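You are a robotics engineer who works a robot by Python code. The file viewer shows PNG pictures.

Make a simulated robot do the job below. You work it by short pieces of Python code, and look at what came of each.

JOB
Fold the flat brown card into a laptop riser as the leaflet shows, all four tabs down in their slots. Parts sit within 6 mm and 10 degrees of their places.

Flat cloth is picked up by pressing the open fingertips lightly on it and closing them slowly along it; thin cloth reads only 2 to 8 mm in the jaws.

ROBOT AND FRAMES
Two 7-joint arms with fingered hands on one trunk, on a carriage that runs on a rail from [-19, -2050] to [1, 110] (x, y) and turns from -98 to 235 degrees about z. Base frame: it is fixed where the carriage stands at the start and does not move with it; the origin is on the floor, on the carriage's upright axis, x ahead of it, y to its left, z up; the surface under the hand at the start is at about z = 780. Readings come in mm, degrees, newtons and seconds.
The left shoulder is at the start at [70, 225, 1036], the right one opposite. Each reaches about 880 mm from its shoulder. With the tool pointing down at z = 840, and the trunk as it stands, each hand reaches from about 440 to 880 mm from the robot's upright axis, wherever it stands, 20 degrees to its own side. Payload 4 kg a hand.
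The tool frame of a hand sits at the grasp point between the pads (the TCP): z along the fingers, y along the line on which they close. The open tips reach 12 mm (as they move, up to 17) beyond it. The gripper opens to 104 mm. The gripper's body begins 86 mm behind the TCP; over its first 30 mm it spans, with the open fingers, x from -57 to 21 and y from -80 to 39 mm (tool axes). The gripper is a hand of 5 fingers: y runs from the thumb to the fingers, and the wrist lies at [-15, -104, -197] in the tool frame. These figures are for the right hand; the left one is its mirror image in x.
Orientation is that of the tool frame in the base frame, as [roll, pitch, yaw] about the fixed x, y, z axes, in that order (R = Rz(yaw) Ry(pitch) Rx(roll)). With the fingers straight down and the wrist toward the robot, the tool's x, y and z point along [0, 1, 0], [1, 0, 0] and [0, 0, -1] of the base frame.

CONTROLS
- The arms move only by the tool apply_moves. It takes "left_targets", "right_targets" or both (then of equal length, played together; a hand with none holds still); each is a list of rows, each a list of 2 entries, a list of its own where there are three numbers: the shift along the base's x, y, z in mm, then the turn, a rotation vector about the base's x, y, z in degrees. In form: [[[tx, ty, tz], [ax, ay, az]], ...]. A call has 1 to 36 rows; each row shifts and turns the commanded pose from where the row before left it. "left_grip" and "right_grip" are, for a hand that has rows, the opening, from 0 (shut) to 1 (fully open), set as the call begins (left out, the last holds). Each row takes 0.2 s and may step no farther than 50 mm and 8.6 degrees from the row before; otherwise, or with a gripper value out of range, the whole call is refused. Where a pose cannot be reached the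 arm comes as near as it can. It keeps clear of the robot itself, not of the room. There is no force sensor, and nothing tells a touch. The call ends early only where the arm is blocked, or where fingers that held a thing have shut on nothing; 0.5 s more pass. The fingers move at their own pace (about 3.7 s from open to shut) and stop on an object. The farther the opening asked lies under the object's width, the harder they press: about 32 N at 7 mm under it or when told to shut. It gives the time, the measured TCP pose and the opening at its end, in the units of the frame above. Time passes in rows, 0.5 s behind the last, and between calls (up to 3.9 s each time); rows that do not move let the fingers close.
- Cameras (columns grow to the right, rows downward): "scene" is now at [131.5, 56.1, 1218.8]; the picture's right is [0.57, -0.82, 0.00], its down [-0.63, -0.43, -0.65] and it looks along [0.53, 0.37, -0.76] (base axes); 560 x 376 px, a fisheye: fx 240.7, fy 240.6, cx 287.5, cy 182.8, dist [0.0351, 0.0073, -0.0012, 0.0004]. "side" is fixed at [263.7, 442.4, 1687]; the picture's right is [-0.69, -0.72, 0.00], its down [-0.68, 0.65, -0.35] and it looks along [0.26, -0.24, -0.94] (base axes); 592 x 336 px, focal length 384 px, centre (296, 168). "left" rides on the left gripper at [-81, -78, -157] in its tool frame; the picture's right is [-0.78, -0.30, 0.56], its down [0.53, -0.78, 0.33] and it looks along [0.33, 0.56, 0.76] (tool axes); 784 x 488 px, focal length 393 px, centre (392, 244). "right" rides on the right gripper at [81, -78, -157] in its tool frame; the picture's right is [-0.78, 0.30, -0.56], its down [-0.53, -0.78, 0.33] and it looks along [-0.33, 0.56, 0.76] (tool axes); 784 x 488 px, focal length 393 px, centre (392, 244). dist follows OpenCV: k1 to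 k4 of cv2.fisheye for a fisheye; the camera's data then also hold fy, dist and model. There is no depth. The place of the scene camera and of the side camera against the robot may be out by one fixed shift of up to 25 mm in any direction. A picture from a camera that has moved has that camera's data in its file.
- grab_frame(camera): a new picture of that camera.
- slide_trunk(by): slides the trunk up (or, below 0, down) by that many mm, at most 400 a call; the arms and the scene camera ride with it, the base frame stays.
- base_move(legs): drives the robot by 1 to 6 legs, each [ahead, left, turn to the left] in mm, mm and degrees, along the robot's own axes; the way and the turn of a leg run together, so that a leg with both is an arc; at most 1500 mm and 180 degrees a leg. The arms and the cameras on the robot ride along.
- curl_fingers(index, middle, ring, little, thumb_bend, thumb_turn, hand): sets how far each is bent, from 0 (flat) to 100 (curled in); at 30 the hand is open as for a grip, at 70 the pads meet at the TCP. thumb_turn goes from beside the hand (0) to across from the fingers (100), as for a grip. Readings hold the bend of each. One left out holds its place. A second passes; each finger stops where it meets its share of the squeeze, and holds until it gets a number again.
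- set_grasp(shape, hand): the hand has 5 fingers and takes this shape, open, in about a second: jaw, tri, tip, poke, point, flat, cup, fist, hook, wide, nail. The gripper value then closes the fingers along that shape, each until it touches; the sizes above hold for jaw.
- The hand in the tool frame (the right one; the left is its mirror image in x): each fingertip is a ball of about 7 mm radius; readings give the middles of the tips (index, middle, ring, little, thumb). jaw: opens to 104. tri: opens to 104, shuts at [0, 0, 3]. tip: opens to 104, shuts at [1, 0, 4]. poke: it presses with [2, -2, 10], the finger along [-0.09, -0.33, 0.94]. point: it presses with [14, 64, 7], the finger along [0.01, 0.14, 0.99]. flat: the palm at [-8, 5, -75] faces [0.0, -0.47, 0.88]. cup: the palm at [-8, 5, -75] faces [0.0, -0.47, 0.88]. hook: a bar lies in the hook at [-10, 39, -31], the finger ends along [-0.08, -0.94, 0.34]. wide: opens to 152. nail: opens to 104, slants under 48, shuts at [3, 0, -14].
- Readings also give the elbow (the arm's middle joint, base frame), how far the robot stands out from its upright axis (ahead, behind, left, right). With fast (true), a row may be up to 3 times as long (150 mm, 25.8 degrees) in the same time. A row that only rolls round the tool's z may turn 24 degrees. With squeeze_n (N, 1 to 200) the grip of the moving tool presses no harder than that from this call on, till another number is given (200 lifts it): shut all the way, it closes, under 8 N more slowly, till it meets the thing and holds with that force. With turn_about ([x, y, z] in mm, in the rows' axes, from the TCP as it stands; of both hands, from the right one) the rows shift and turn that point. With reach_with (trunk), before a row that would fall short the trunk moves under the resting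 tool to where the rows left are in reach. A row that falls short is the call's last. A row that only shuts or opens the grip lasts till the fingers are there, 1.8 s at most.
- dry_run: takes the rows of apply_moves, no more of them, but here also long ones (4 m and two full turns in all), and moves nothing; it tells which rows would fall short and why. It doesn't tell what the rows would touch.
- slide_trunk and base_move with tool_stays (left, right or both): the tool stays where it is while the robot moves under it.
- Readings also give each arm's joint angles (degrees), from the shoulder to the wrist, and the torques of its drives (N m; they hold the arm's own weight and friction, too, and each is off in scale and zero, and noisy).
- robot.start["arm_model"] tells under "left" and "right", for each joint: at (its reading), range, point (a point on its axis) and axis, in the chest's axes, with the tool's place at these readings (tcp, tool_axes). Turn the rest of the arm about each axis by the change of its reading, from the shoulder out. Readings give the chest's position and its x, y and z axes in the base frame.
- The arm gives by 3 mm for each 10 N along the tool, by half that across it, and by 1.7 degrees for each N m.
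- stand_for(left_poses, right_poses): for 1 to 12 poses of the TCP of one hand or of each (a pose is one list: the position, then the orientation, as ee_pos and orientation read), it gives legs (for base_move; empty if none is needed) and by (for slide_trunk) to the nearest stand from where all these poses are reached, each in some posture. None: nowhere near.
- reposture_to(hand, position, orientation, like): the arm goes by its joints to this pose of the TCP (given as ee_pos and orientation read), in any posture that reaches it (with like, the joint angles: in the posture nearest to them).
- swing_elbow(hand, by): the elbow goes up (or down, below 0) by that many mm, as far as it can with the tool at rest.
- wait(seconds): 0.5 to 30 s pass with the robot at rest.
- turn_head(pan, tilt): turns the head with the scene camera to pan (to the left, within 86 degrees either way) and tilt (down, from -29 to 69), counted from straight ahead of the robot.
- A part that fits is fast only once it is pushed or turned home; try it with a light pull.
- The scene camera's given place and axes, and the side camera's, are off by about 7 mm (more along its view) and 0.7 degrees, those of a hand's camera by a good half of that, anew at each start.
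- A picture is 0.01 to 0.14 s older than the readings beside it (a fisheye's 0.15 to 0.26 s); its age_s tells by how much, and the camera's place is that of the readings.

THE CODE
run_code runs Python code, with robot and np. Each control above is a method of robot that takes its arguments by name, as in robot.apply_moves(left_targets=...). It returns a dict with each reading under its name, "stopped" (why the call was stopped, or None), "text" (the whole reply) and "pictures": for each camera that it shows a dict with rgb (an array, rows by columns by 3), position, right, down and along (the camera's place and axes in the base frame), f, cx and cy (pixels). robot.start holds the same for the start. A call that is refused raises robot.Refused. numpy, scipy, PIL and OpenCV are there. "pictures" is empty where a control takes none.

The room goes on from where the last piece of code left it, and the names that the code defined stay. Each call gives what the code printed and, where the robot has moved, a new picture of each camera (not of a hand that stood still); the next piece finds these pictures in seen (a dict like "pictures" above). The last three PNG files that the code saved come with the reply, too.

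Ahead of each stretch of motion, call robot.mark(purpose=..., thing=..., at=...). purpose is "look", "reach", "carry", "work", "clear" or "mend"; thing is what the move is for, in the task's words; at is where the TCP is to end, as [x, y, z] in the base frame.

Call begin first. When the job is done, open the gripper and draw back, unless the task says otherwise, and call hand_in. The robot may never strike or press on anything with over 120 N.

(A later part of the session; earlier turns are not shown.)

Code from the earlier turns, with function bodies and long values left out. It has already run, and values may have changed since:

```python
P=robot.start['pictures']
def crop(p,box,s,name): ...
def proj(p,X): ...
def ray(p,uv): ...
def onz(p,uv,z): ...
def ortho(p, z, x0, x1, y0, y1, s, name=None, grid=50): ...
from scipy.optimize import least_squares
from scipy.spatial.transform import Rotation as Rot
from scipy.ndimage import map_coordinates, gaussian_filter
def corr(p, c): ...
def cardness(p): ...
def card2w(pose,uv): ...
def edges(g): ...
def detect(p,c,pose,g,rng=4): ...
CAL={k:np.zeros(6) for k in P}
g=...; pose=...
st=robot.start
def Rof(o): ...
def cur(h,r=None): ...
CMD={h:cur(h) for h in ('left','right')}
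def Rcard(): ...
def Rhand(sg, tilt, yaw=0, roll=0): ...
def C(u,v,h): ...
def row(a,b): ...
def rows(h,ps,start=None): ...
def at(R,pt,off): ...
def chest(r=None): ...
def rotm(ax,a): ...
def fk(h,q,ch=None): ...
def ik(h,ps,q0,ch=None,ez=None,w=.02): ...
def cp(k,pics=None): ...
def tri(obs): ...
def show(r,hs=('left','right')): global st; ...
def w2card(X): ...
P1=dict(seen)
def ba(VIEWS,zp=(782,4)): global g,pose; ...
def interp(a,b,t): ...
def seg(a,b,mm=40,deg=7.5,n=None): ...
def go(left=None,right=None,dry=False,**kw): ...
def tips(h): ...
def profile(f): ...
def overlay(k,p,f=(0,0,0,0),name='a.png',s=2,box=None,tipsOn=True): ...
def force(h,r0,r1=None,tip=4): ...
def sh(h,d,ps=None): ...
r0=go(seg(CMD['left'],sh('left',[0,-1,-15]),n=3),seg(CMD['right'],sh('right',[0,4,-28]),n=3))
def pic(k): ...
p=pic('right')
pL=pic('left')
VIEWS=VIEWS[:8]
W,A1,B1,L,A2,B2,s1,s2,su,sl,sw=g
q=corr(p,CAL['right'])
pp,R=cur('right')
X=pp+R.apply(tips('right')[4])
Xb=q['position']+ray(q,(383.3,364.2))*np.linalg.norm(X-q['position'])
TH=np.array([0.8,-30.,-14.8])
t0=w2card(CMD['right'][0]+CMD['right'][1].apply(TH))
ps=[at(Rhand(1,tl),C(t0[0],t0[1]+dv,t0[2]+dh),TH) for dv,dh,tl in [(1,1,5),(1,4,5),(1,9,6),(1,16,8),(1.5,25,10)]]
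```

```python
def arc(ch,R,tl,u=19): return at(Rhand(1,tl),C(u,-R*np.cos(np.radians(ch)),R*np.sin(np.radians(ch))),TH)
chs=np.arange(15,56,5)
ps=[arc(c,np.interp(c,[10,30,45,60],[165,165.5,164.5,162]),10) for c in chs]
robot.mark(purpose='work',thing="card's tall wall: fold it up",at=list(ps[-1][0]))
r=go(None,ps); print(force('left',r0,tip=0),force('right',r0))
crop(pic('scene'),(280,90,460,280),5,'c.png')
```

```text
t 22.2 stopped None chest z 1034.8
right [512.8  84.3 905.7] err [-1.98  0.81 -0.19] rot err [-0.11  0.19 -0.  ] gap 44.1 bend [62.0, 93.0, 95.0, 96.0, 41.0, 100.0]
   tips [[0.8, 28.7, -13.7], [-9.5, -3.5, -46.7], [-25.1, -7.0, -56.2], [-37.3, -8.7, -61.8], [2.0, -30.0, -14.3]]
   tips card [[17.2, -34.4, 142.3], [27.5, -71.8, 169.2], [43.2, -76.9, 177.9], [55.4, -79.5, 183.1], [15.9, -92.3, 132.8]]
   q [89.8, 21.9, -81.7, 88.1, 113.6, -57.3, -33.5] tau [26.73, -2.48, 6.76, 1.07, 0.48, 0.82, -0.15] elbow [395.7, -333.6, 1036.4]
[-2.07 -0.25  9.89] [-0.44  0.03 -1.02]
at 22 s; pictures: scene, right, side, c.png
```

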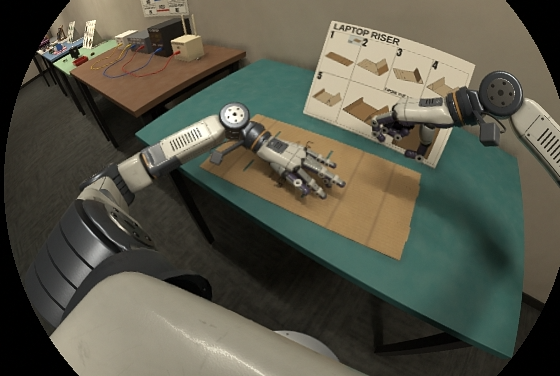

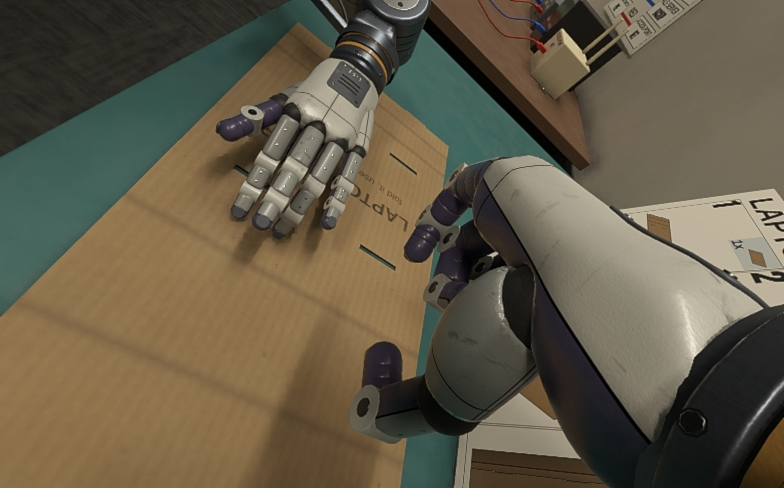

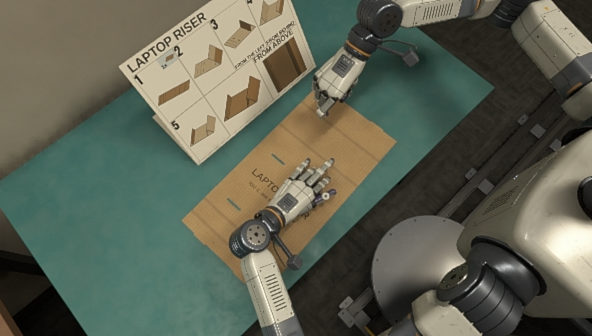

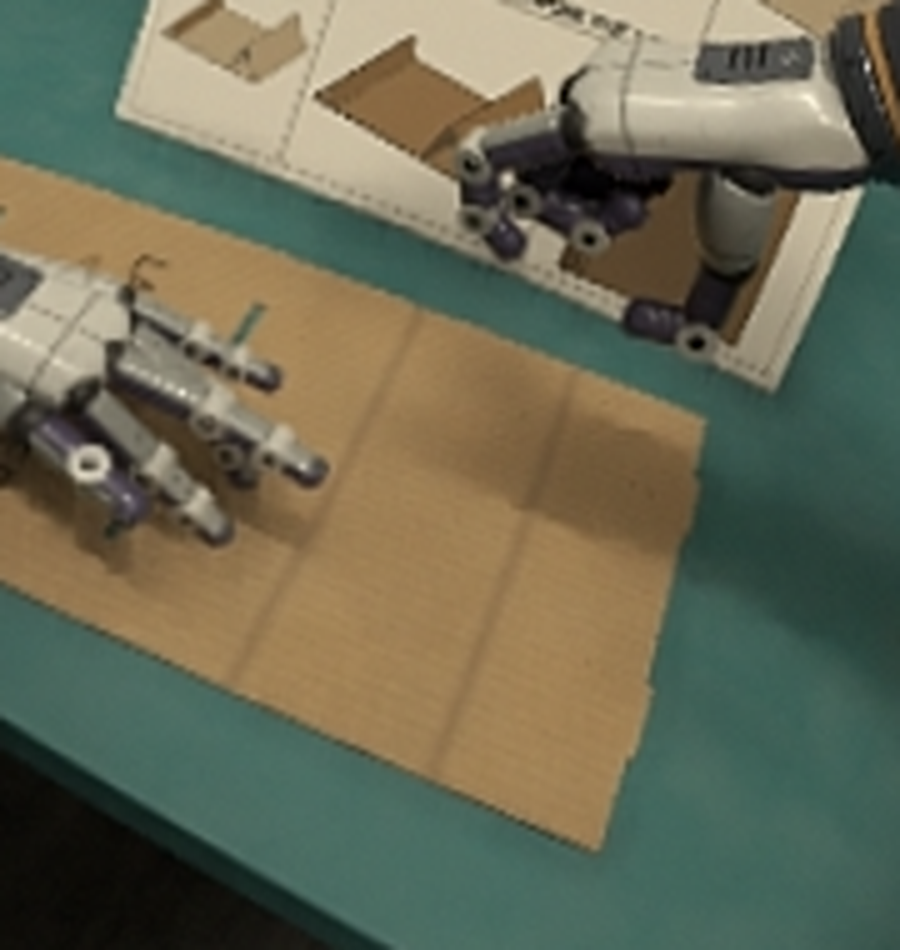

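```python
def fold3(uv,f):
    uv=np.asarray(uv,float); pf=profile(f); vs=np.array([-A1-B1,-A1,0,L,L+A2,L+A2+B2])
    pf=np.vstack([pf[0]+(pf[0]-pf[1]),pf[1:5],pf[5]+(pf[5]-pf[4])]); vs=vs+np.array([-B1,0,0,0,0,B2])
    return np.stack([uv[...,0],np.interp(uv[...,1],vs,pf[:,0]),np.interp(uv[...,1],vs,pf[:,1])],-1)
def detect2(p,c,pose,f,rng=4):
    q=corr(p,c); E=edges(g); im=cardness(p); rgb=p['rgb'].astype(float); out=[]
    F=lambda uv: proj(q,card2w(pose,fold3(uv,f)))
    a=F(E[:,:2]); tt=F(E[:,:2]+E[:,[3,2]])-a; nn=F(E[:,:2]+E[:,2:4])-a
    for i in range(len(E)):
        if not(8<a[i,0]<im.shape[1]-8 and 8<a[i,1]<im.shape[0]-8): continue
        t=tt[i]/np.linalg.norm(tt[i]); n=np.array([-t[1],t[0]]); n*=np.sign(n@nn[i])
        s=np.arange(-rng-3,rng+3.01,.1); kk=(-3,-2,-1,0,1,2,3) if E[i,4]==2 else (-.5,0,.5)
        def prof(ch): return np.mean([map_coordinates(ch,(a[i][None]+s[:,None]*n+k*t-.5)[:,::-1].T,order=1) for k in kk],0)
        r=gaussian_filter(prof(im),7 if E[i,4]<2 else 15); gg=prof(rgb[...,1]); m=np.abs(s)<=rng
        if E[i,4]==0:
            d=np.gradient(r); j=np.argmin(np.where(m,d,9)); j0,j1=max(j-22,0),min(j+22,len(s)-1)
            if not(r[j0]>gg[j0]+12 and r[j1]<gg[j1]): continue
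        else:
            j=np.argmin(np.where(m,r,999))
            if abs(s[j])>rng-.2 or r[0]<gg[0]+12 or r[-1]<gg[-1]+12: continue
        out.append((i,a[i]+s[j]*n,n,{0:.4,1:.5,2:.6}[E[i,4]]))
    return out
def fit(pics,f0,free=(0,1),rng=5):
    ps=pose.copy(); f=np.array(f0,float); free=list(free); E=edges(g)
    for it in range(3):
        D={k:detect2(p,CAL[k],ps,f,rng if it==0 else 2.5) for k,p in pics.items()}
        def res(x):
            ff=f.copy(); ff[free]=x[3:]; X=card2w([x[0],x[1],pose[2],x[2]],fold3(E[:,:2],ff)); r=[(x[3:]-np.array(f0)[free])/20]
            for k,p in pics.items():
                a=proj(corr(p,CAL[k]),X); r.append([(a[i]-m)@n/(s*(3 if k in('left','right') else 1)) for i,m,n,s in D[k]])
            return np.concatenate(r)
        S=least_squares(res,np.r_[ps[[0,1,3]],f[free]],loss='cauchy',f_scale=1.5); ps[[0,1,3]]=S.x[:3]; f[free]=S.x[3:]
    print({k:len(d) for k,d in D.items()},'rms',np.sqrt(np.mean(S.fun**2)).round(2),'pose',ps,'fold',f,'profile',profile(f).round(1).tolist())
    return ps,f
def allpics(): return {k:pic(k) for k in ('scene','side','left','right')}
Q=allpics()
ps_,f=fit(Q,(2,1,0,0)); fit({k:Q[k] for k in('scene','side')},(2,1,0,0))
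overlay('left',Q['left'],f,name='a.png',s=3,box=(250,40,700,400))
```

```text
{'scene': 116, 'side': 106, 'left': 28, 'right': 91} rms 0.72 pose [490.88 144.63 781.87   4.77] fold [-0.61  2.29  0.    0.  ] profile [[-162.1, 1.2], [-88.0, -0.9], [0.0, 0.0], [271.2, 0.0], [312.8, 0.0], [346.9, 0.0]]
{'scene': 116, 'side': 106} rms 0.63 pose [490.24 144.87 781.87   4.71] fold [0.21 1.27 0.   0.  ] profile [[-162.1, 2.2], [-88.0, 0.3], [0.0, 0.0], [271.2, 0.0], [312.8, 0.0], [346.9, 0.0]]
at 22 s; pictures: a.png
```

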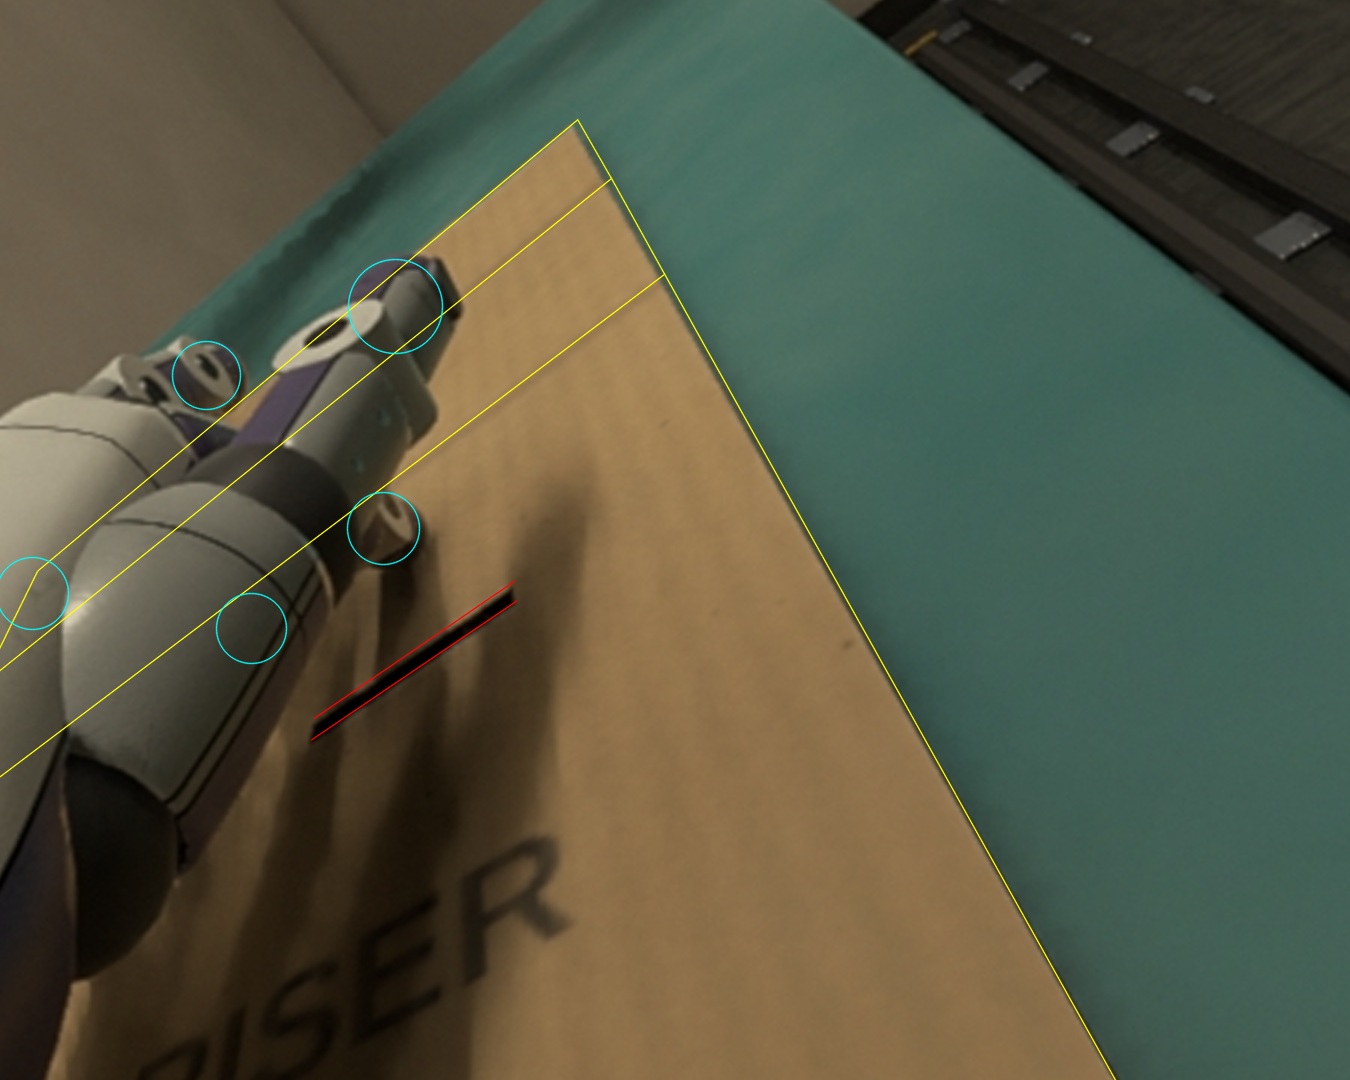

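```python
pose=np.array([490.6,144.75,781.87,4.74]); U=-30
a=at(Rhand(1,5),C(U,-176,28),TH); b=at(Rhand(1,5),C(U,-175,5.3),TH); c=at(Rhand(1,5),C(U,-163.5,5.3),TH)
robot.mark(purpose='mend',thing="card's tall end: thumb to its edge again",at=list(c[0]))
ps=seg(CMD['right'],a,35)+seg(a,b,n=3)+seg(b,c,n=4)
r=go(seg(CMD['left'],sh('left',[0,0,-2.5]),n=4),ps); print(force('left',r0,tip=0),force('right',r0))
robot.mark(purpose='work',thing="card's tall wall: fold it up",at=list(arc(18,162,7,U)[0]))
ps=[arc(c,R,tl,U) for c,R,tl in [(3,163.5,5),(5,163.3,5),(8,163,5),(11,162.7,5),(14.5,162.4,6),(18,162,7)]]
r=go(None,ps); print(force('left',r0,tip=0),force('right',r0))
```

```text
t 25.1 stopped None chest z 1036.9
left [430.3 231.6 760. ] err [3.17 0.05 8.23] rot err [-1.73 -0.95  0.76] gap 41.4 bend [28.0, 0.0, 29.0, 3.0, 33.0, 6.0]
   tips [[-12.0, 62.0, 1.3], [11.1, 106.0, -20.2], [24.5, 59.9, 0.9], [54.2, 72.5, -33.2], [-40.9, 55.6, -45.9]]
   tips card [[-65.0, 36.0, 5.7], [-42.2, 7.3, 45.6], [-28.5, 38.3, 5.6], [0.7, 43.2, 42.1], [-94.6, 63.5, 44.1]]
   q [11.7, 60.6, -17.1, 105.0, 122.1, -67.7, -74.8] tau [1.98, 11.13, -0.35, 2.49, -1.81, -2.05, -0.07] elbow [126.6, 519.2, 871.2]
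right [470.8   7.6 774.4] err [-1.63 -2.87 -0.64] rot err [-0.19 -0.12  0.06] gap 44.0 bend [62.0, 93.0, 95.0, 96.0, 40.0, 100.0]
   tips [[0.8, 28.7, -13.7], [-9.5, -3.5, -46.7], [-25.1, -7.0, -56.2], [-37.3, -8.7, -61.8], [0.4, -30.9, -15.2]]
   tips card [[-31.9, -107.6, 8.6], [-21.6, -142.4, 38.8], [-6.1, -146.7, 48.0], [6.1, -148.8, 53.5], [-31.5, -167.1, 5.1]]
   q [80.2, 34.1, -89.9, 101.5, 104.1, -50.3, -36.1] tau [21.36, -3.86, 4.61, 2.06, 0.16, 1.12, -0.14] elbow [358.9, -398.2, 989.3]
[ 6.54 -1.55 13.53] [-1.17 -5.58  8.79]
t 27.0 stopped None chest z 1037.4
right [470.8  18.8 820.1] err [-0.82 -1.46 -0.8 ] rot err [-0.2  -0.02  0.16] gap 44.5 bend [62.0, 93.0, 95.0, 96.0, 41.0, 100.0]
   tips [[0.8, 28.7, -13.7], [-9.5, -3.5, -46.7], [-25.1, -7.0, -56.2], [-37.3, -8.7, -61.8], [0.8, -29.0, -14.7]]
   tips card [[-31.0, -97.0, 55.2], [-20.6, -132.9, 84.2], [-5.0, -137.4, 93.2], [7.2, -139.7, 98.6], [-30.9, -154.4, 49.4]]
   q [83.1, 33.7, -87.1, 102.4, 107.2, -51.9, -34.3] tau [23.88, -1.9, 6.78, 1.59, 0.37, 0.73, -0.13] elbow [360.5, -394.5, 1003.1]
[-1.59  0.36  7.2 ] [-0.29 -0.49  1.33]
at 27 s; pictures: scene, right, left, side
```

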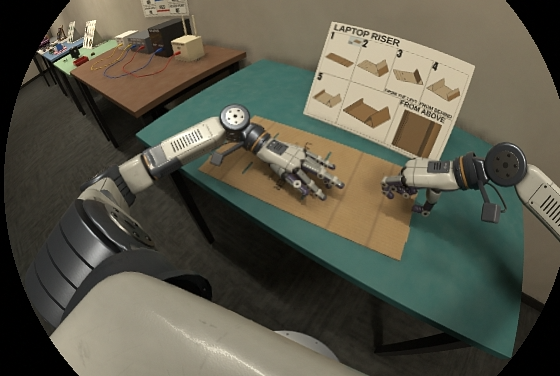

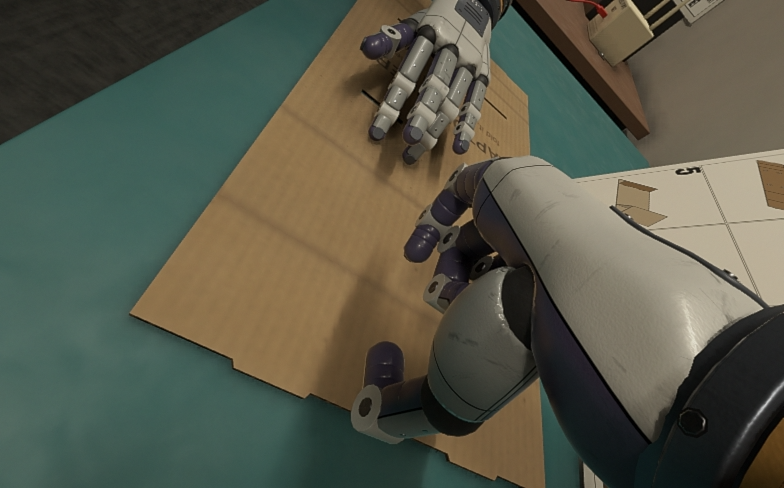

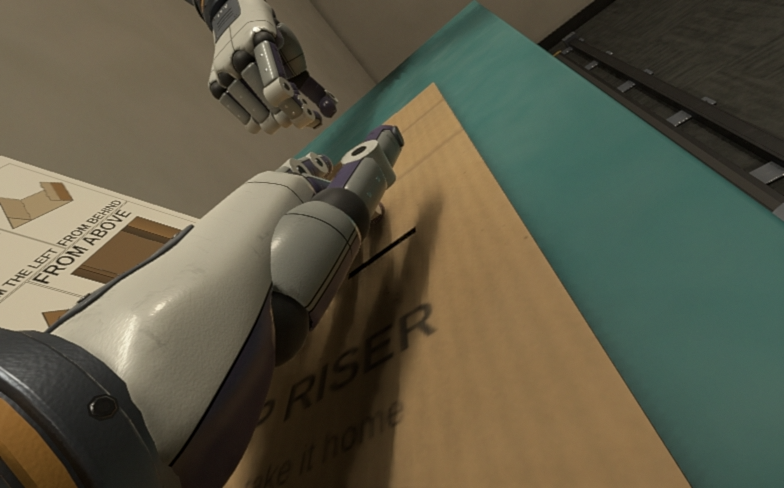

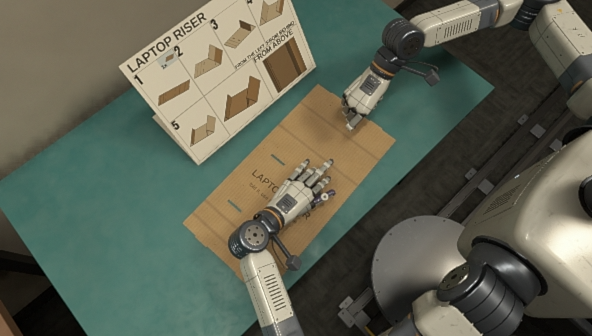

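```python
Q=dict(seen); show(st,['left'])
ps_,f=fit({k:Q[k] for k in('scene','side')},(0,1,0,0)); ps_,f=fit(Q,(0,1,0,0))
pose=ps_
overlay('right',Q['right'],f,name='a.png',s=2)
crop(Q['left'],(270,60,360,140),12,'b.png')
crop(Q['right'],(350,90,490,180),8,'c.png')
```

```text
t 27.0 stopped None chest z 1037.4
left [426.7 233.3 755.5] err [-0.43  1.75  3.73] rot err [-1.37 -0.41  0.17] gap 44.5 bend [24.0, 0.0, 27.0, 3.0, 33.0, 6.0]
   tips [[-3.3, 67.9, -0.7], [11.1, 106.0, -20.2], [30.5, 63.5, -2.7], [54.2, 72.5, -33.2], [-40.9, 55.6, -45.9]]
   tips card [[-60.1, 33.6, 5.5], [-46.0, 8.7, 40.4], [-26.3, 38.3, 5.4], [-2.7, 44.2, 36.8], [-97.7, 65.5, 39.8]]
   q [11.7, 60.5, -17.6, 104.8, 121.7, -68.3, -74.9] tau [7.77, 10.38, 3.18, 1.85, -0.71, 0.41, -0.02] elbow [126.6, 519.2, 871.2]
{'scene': 105, 'side': 111} rms 0.92 pose [490.26 145.11 781.87   5.81] fold [-0.57  2.17  0.    0.  ] profile [[-162.1, 1.2], [-88.0, -0.9], [0.0, 0.0], [271.2, 0.0], [312.8, 0.0], [346.9, 0.0]]
{'scene': 103, 'right': 51, 'left': 16, 'side': 110} rms 1.03 pose [490.93 144.7  781.87   5.91] fold [-1.23  1.81  0.    0.  ] profile [[-162.1, -1.1], [-88.0, -1.9], [0.0, 0.0], [271.2, 0.0], [312.8, 0.0], [346.9, 0.0]]
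at 27 s; pictures: a.png, b.png, c.png
```

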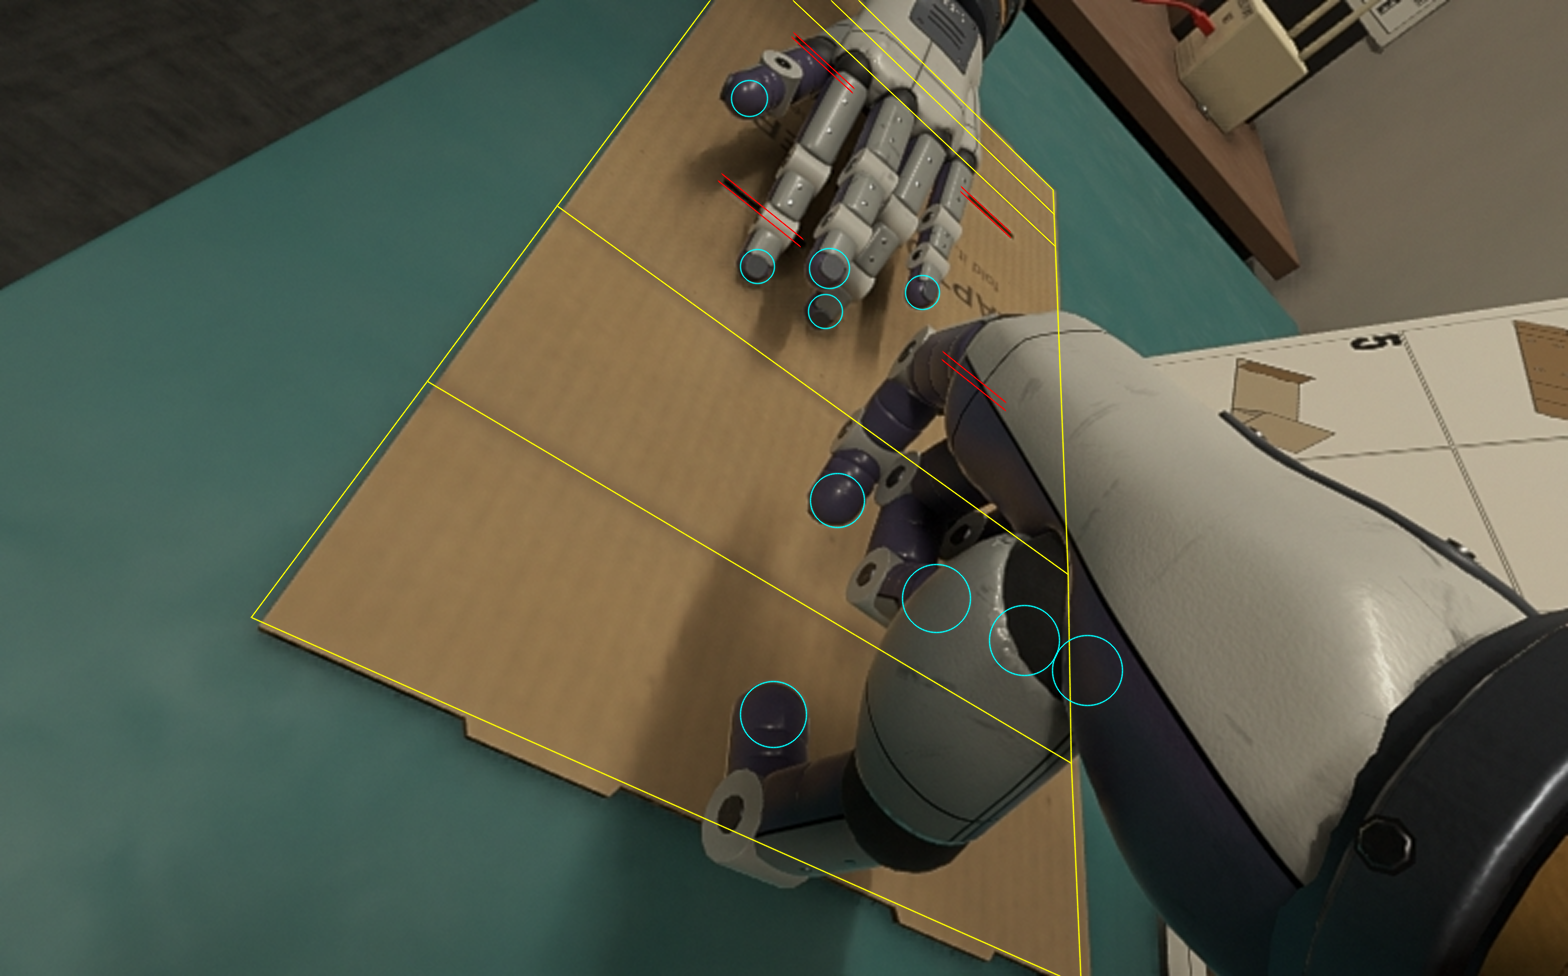

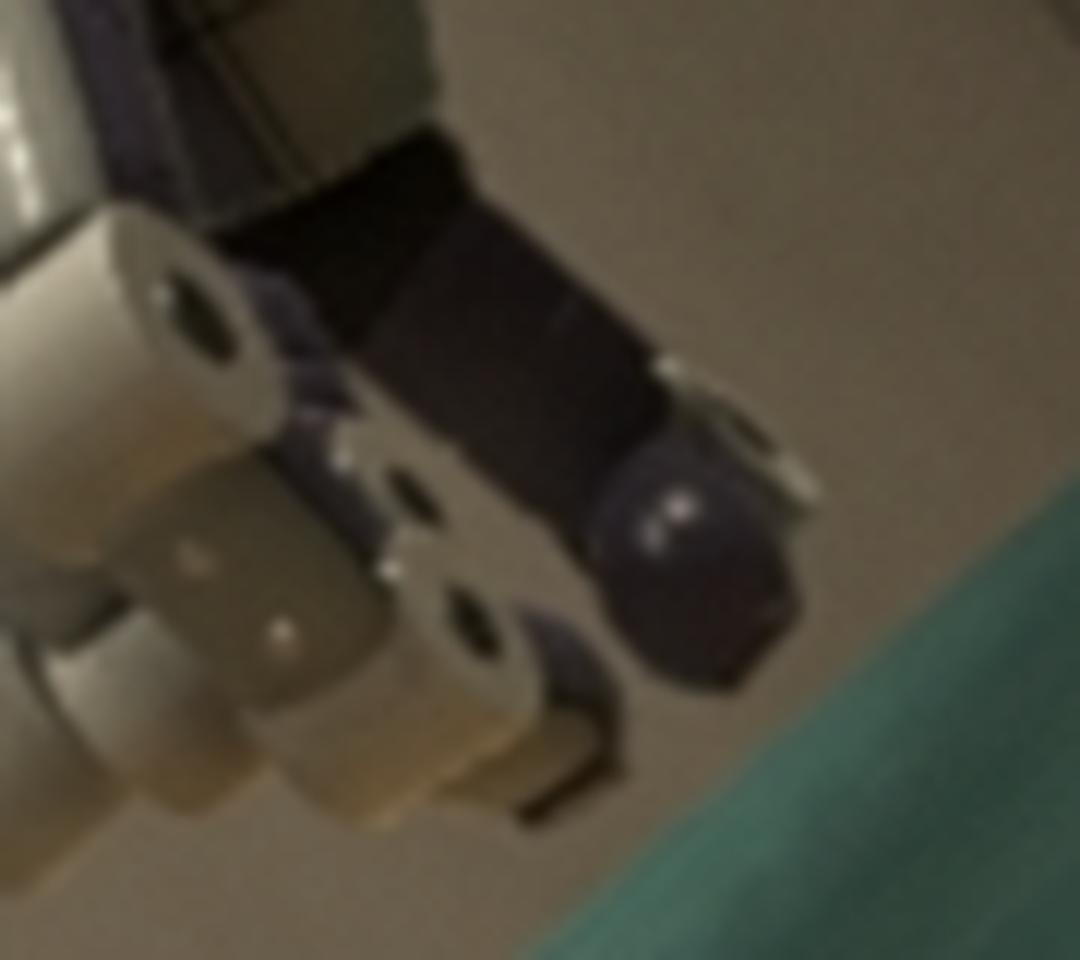

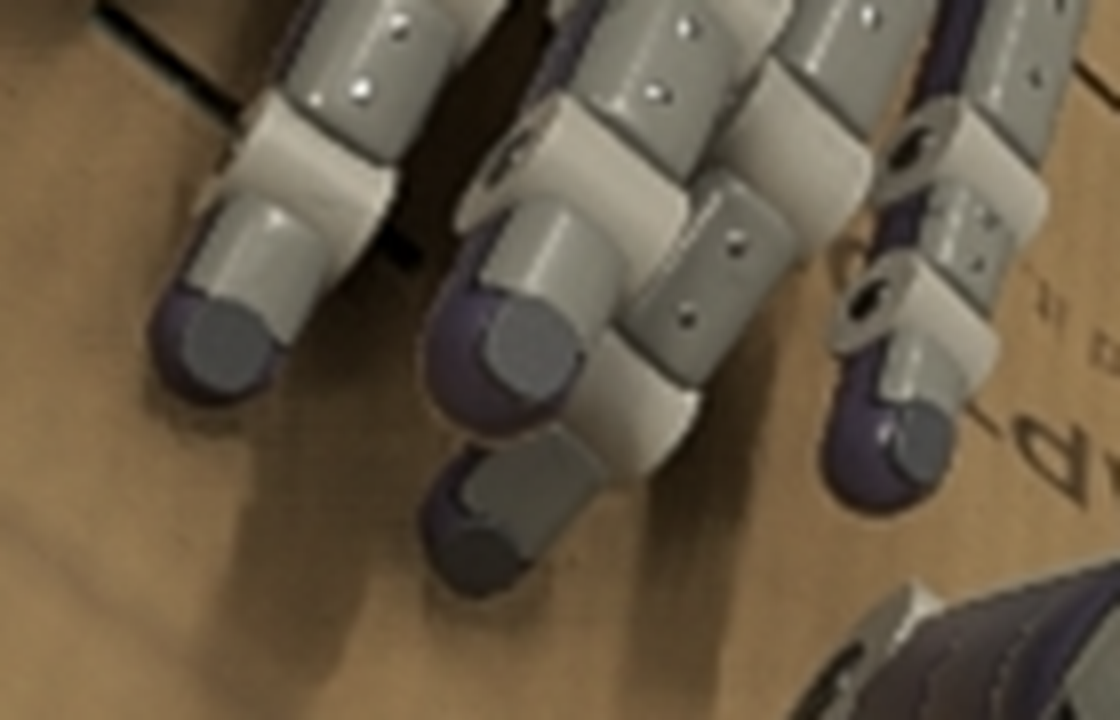

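```python
for k,p_ in [('side',P['side']),('left',P['left']),('scene',P['scene']),('right',P1['right']),('right',Q['right'])]:
    q=corr(p_,CAL[k]); out=[]
    for y in (-50,50,150,250,350,450,550):
        xs=np.arange(280,325,.25); uv=proj(q,np.stack([xs,0*xs+y,0*xs+780],1))
        if (uv<0).any() or (uv[:,0]>p_['rgb'].shape[1]).any() or (uv[:,1]>p_['rgb'].shape[0]).any(): out.append(None); continue
        gr=gaussian_filter(map_coordinates(p_['rgb'][...,1].astype(float),(uv-.5)[:,::-1].T,order=1),4); out.append(float(xs[np.argmax(np.gradient(gr))]))
    print(k,out)
pose_old=pose.copy(); pose_new=np.array([396,pose[1],pose[2],0.])
def carry(ps,a,b):
    dR=Rot.from_euler('z',b[3]-a[3],degrees=True); return (b[:3]+dR.apply(ps[0]-a[:3]),dR*ps[1])
pl=carry(CMD['left'],pose_old,pose_new)
pose=pose_new
rp=[at(Rhand(1,25),C(-115,-185,25),TH),at(Rhand(1,25),C(-115,-180,-13),TH),at(Rhand(1,25),C(-115,-150,-13),TH)]+[arc(c,150,tl,u) for c,tl,u in [(30,20,-115),(60,15,-100),(88,10,-50)]]+[at(Rhand(1,10),C(-50,58,75),TH)]
pose=pose_old
go([pl],rp,dry=True)
q=np.array(st['right_joint angles'])
for p_ in rp: q,e,el=ik('right',p_,q); print(q,round(e,1),el)
print(ik('left',pl,np.array(st['left_joint angles'])))
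```

```text
side [298.5, 298.25, 299.75, 301.0, 287.0, 323.0, None]
left [None, None, None, None, 302.0, None, None]
scene [297.5, 298.0, 298.75, 300.0, 300.5, 301.5, 301.75]
right [None, 301.25, 301.75, None, None, None, None]
right [None, 300.5, 301.25, None, None, None, None]
7 rows; DRY: every row is in reach
left fingertips at the last pose, as now bent (base frame): [[337.0, 178.0, 783.0], [350.0, 152.0, 816.0], [370.0, 182.0, 783.0], [394.0, 186.0, 814.0], [299.0, 210.0, 818.0]]
right fingertips at the last pose, as now bent (base frame): [[346.0, 260.0, 866.0], [356.0, 222.0, 893.0], [372.0, 217.0, 901.0], [384.0, 215.0, 907.0], [346.0, 203.0, 857.0]]
[ 62.58  57.61 -85.34 142.58  76.91 -28.8  -11.87] 0.0 [ 247.07 -501.59  947.22]
[ 57.79  55.88 -88.35 139.22  71.83 -26.09 -14.21] 0.0 [ 245.38 -495.43  927.41]
[ 55.04  49.08 -85.47 137.95  63.02 -30.03  -5.18] 0.0 [ 265.51 -469.01  902.49]
[ 68.86  40.59 -77.72 141.9   68.65 -45.08  11.76] 0.0 [ 323.93 -431.55  943.79]
[ 80.51  25.18 -74.71 132.87  75.14 -54.36  20.08] 0.0 [ 382.13 -352.36  990.69]
[ 85.77  11.26 -75.18 113.47  81.63 -58.53  13.54] 0.0 [ 406.34 -272.63 1017.87]
[ 79.39   1.91 -83.14 104.53  70.94 -52.89  14.07] 0.0 [ 404.78 -216.64  977.32]
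(array([-10.51,  67.66,  -3.29, 116.38, 125.71, -67.64, -80.94]), np.float64(0.009329668406586812), array([ 65.51, 538.87, 905.83]))
at 27 s; pictures: scene, side
```

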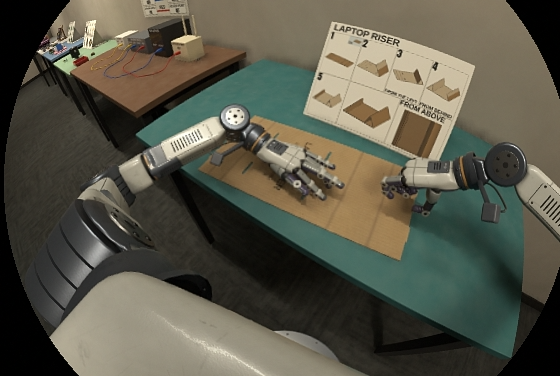

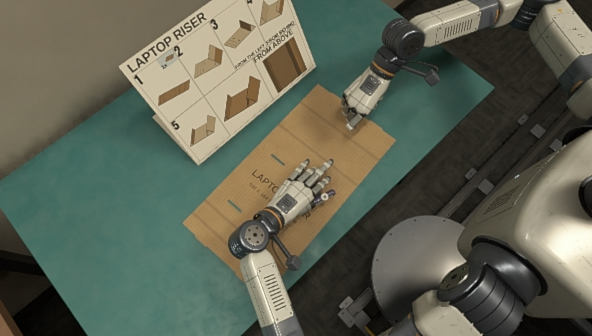

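```python
pose_new=np.array([396,180,pose[2],0.])
pl=sh('left',[0,0,1.0],carry(CMD['left'],pose_old,pose_new))
robot.mark(purpose='work',thing="card: draw it over the table's edge",at=list(pl[0]))
r=robot.curl_fingers(little=46,hand='left'); show(r,['left']); print(force('left',r0,tip=0))
pose=pose_new; a=at(Rhand(1,25),C(-115,-188,30),TH)
n=10; ts=(1-np.cos(np.linspace(0,np.pi,n+1)[1:]))/2
r=go([interp(CMD['left'],pl,t) for t in ts],[interp(CMD['right'],a,t) for t in ts])
Q=allpics(); ps_,f=fit(Q,(0,1,0,0),rng=7)
```

```text
t 28.3 stopped None chest z 1038.3
left [428.3 229.9 757.4] err [ 1.17 -1.65  5.63] rot err [-1.53 -0.92  0.17] gap 48.9 bend [29.0, 0.0, 30.0, 45.0, 33.0, 13.0]
   tips [[4.0, 61.8, -1.3], [11.1, 106.0, -20.2], [28.6, 60.4, -2.0], [47.9, 40.9, -11.8], [-40.9, 55.6, -45.9]]
   tips card [[-51.3, 37.0, 5.4], [-45.4, 6.4, 42.7], [-26.6, 37.9, 5.7], [-6.8, 59.3, 5.6], [-96.0, 64.2, 41.4]]
   q [11.7, 60.5, -17.4, 105.2, 121.8, -68.0, -75.1] tau [4.97, 11.27, 1.33, -0.36, -2.16, -0.74, 0.11] elbow [126.6, 519.2, 871.2]
[ 0.46 -4.33 13.  ]
t 30.8 stopped None chest z 1035.7
left [345.  270.7 758.7] err [ 3.51 -2.26  5.93] rot err [-1.51 -0.47  0.68] gap 49.3 bend [30.0, 0.0, 30.0, 46.0, 33.0, 15.0]
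   tips [[5.1, 61.4, -1.0], [11.1, 106.0, -20.2], [28.2, 60.1, -0.4], [47.2, 39.2, -12.3], [-40.9, 55.6, -45.9]]
   tips card [[-47.0, 36.6, 6.1], [-41.8, 5.8, 43.8], [-23.9, 37.1, 5.2], [-4.5, 60.9, 6.3], [-92.9, 63.2, 42.9]]
   q [-17.3, 73.4, 2.1, 112.3, 134.9, -68.1, -89.3] tau [0.87, 12.14, 1.09, 0.09, -2.23, -1.33, 0.05] elbow [58.9, 549.6, 938.0]
right [281.6  24.6 811.7] err [-0.2  -0.84  0.56] rot err [ 0.   0.2 -0.2] gap 44.5 bend [62.0, 93.0, 95.0, 96.0, 41.0, 100.0]
   tips [[0.8, 28.7, -13.7], [-9.5, -3.5, -46.7], [-25.1, -7.0, -56.2], [-37.3, -8.7, -61.8], [1.0, -30.0, -15.3]]
   tips card [[-115.0, -135.2, 54.4], [-104.8, -178.3, 70.6], [-89.2, -185.6, 77.7], [-77.0, -189.5, 82.0], [-115.5, -189.1, 31.0]]
   q [69.7, 50.1, -91.4, 141.5, 65.3, -27.8, 4.1] tau [16.29, 0.01, 4.58, 3.45, 0.15, 1.17, -0.13] elbow [290.2, -472.7, 954.2]
{'scene': 84, 'side': 87, 'left': 6, 'right': 14} rms 0.51 pose [403.52 179.63 781.87   1.39] fold [-0.44  1.1   0.    0.  ] profile [[-162.1, 0.2], [-88.0, -0.7], [0.0, 0.0], [271.2, 0.0], [312.8, 0.0], [346.9, 0.0]]
at 31 s; pictures: scene, right, left, side
```

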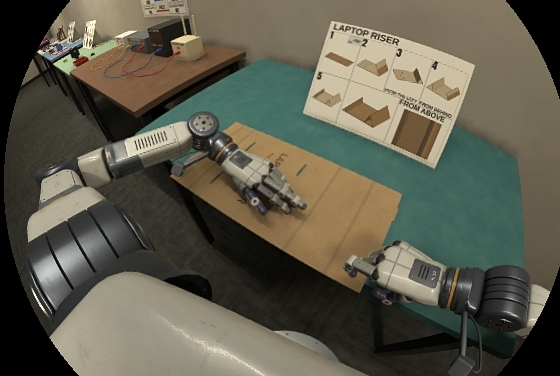

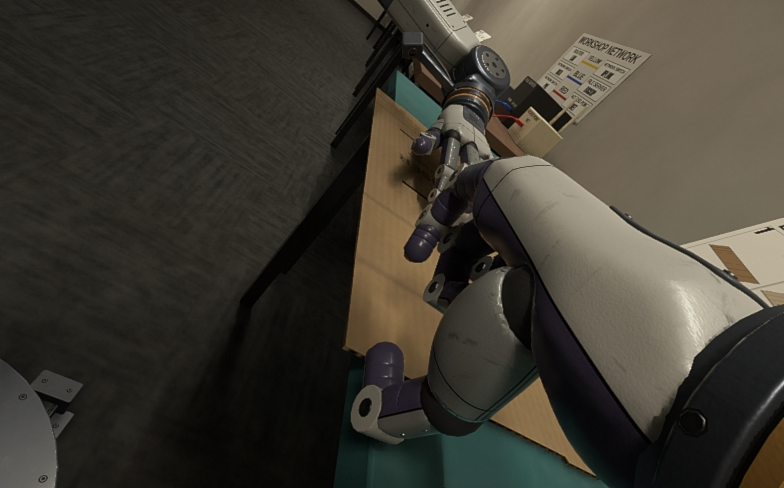

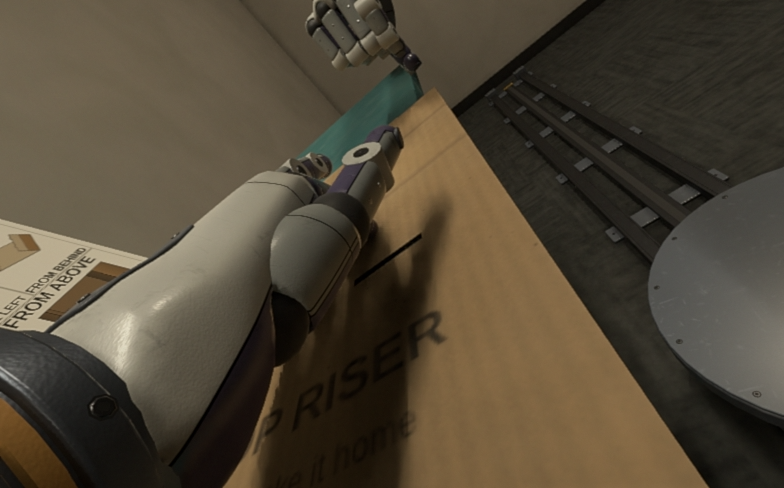

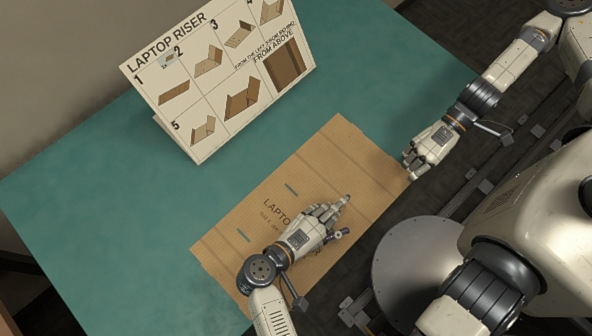

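```python
pose=np.array([394.5,179.6,781.87,1.39]); U=-115
a=at(Rhand(1,29),C(U,-184,-8),TH); b=at(Rhand(1,30),C(U,-174,-17),TH); c=at(Rhand(1,30),C(U,-152,-17),TH)
ps=seg(CMD['right'],a,n=3)+[b]+seg(b,c,n=2)+[arc(ch,R,tl,U) for ch,R,tl in [(-4,148,30),(1,148,29),(7,148,27),(14,148,25),(22,148,23),(30,148,21)]]
robot.mark(purpose='work',thing="card's tall wall: thumb under it and fold it up",at=list(ps[-1][0]))
r=go(seg(CMD['left'],sh('left',[-9,0,0]),n=3),ps); print(force('left',r0,tip=0))
```

```text
t 33.6 stopped None chest z 1035.6
left [334.9 273.4 758.9] err [2.41 0.65 6.13] rot err [-1.41 -0.27  0.39] gap 49.3 bend [30.0, 0.0, 29.0, 44.0, 33.0, 15.0]
   tips [[5.1, 61.4, -1.0], [11.1, 106.0, -20.2], [27.0, 60.8, -0.5], [47.7, 43.5, -13.2], [-40.9, 55.6, -45.9]]
   tips card [[-54.8, 41.0, 6.2], [-50.4, 10.0, 43.8], [-32.9, 40.3, 5.6], [-11.3, 60.6, 9.0], [-99.8, 68.9, 43.2]]
   q [-22.8, 73.5, 6.8, 113.5, 135.0, -68.4, -89.9] tau [1.62, 10.93, 1.9, 1.37, -1.44, -0.48, 0.01] elbow [54.3, 550.7, 941.5]
right [281.   80.9 851.1] err [-1.63 -1.1  -1.7 ] rot err [ 0.1   0.1  -0.19] gap 44.7 bend [62.0, 93.0, 95.0, 96.0, 40.0, 100.0]
   tips [[0.8, 28.7, -13.7], [-9.5, -3.5, -46.7], [-25.1, -7.0, -56.2], [-37.3, -8.7, -61.8], [1.0, -30.0, -15.3]]
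   tips card [[-116.5, -74.1, 92.3], [-106.4, -116.0, 111.5], [-90.8, -122.8, 119.1], [-78.6, -126.4, 123.7], [-117.0, -129.4, 72.7]]
   q [72.6, 34.5, -82.4, 138.5, 65.0, -42.1, 16.1] tau [18.53, -1.99, 6.21, 3.05, -0.16, 1.65, -0.08] elbow [347.7, -400.2, 953.3]
[ 3.64 -1.76 11.07]
at 34 s; pictures: scene, right, left, side
```

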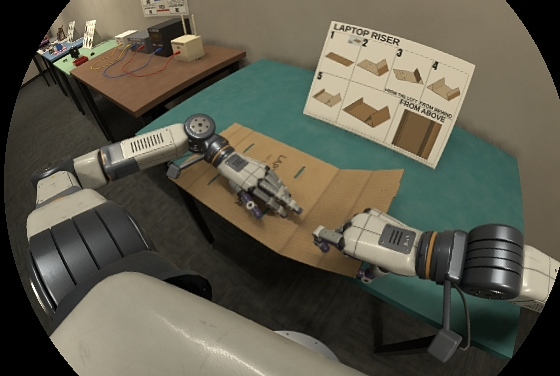

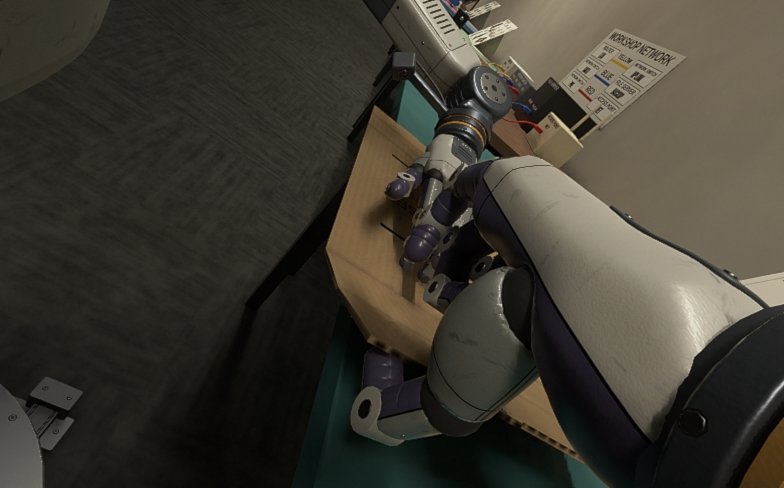

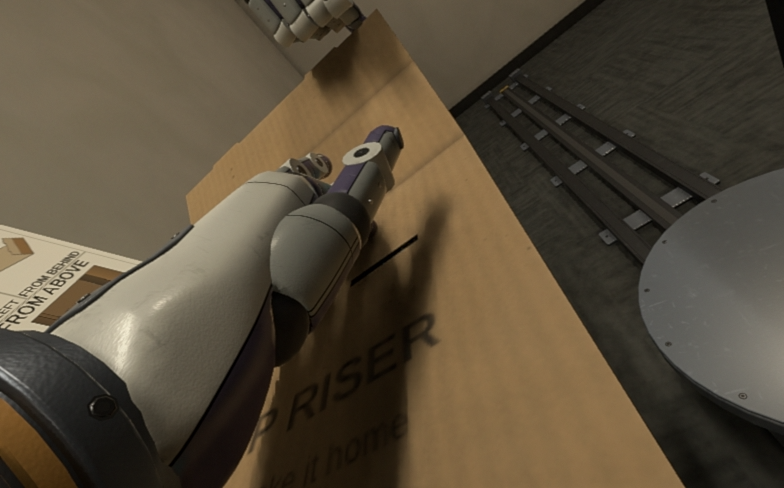

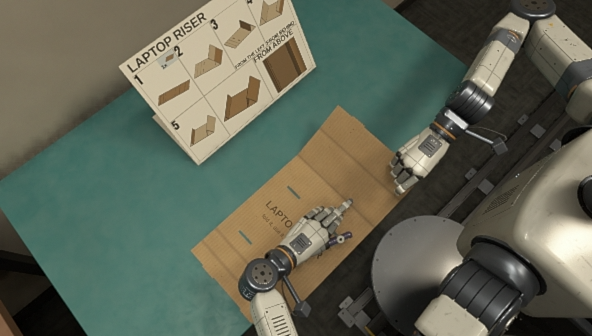

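```python
Q=dict(seen); ps_,f=fit(Q,(27,12,0,0),rng=7); pose=ps_
overlay('scene',Q['scene'],f,name='a.png',s=4,box=(150,100,450,310)); overlay('left',Q['left'],f,name='b.png',s=2)
```

```text
{'scene': 80, 'right': 18, 'left': 6, 'side': 89} rms 0.89 pose [393.82 180.6  781.87   0.58] fold [28.29  6.81  0.    0.  ] profile [[-138.1, 84.3], [-77.5, 41.7], [0.0, 0.0], [271.2, 0.0], [312.8, 0.0], [346.9, 0.0]]
at 34 s; pictures: a.png, b.png
```

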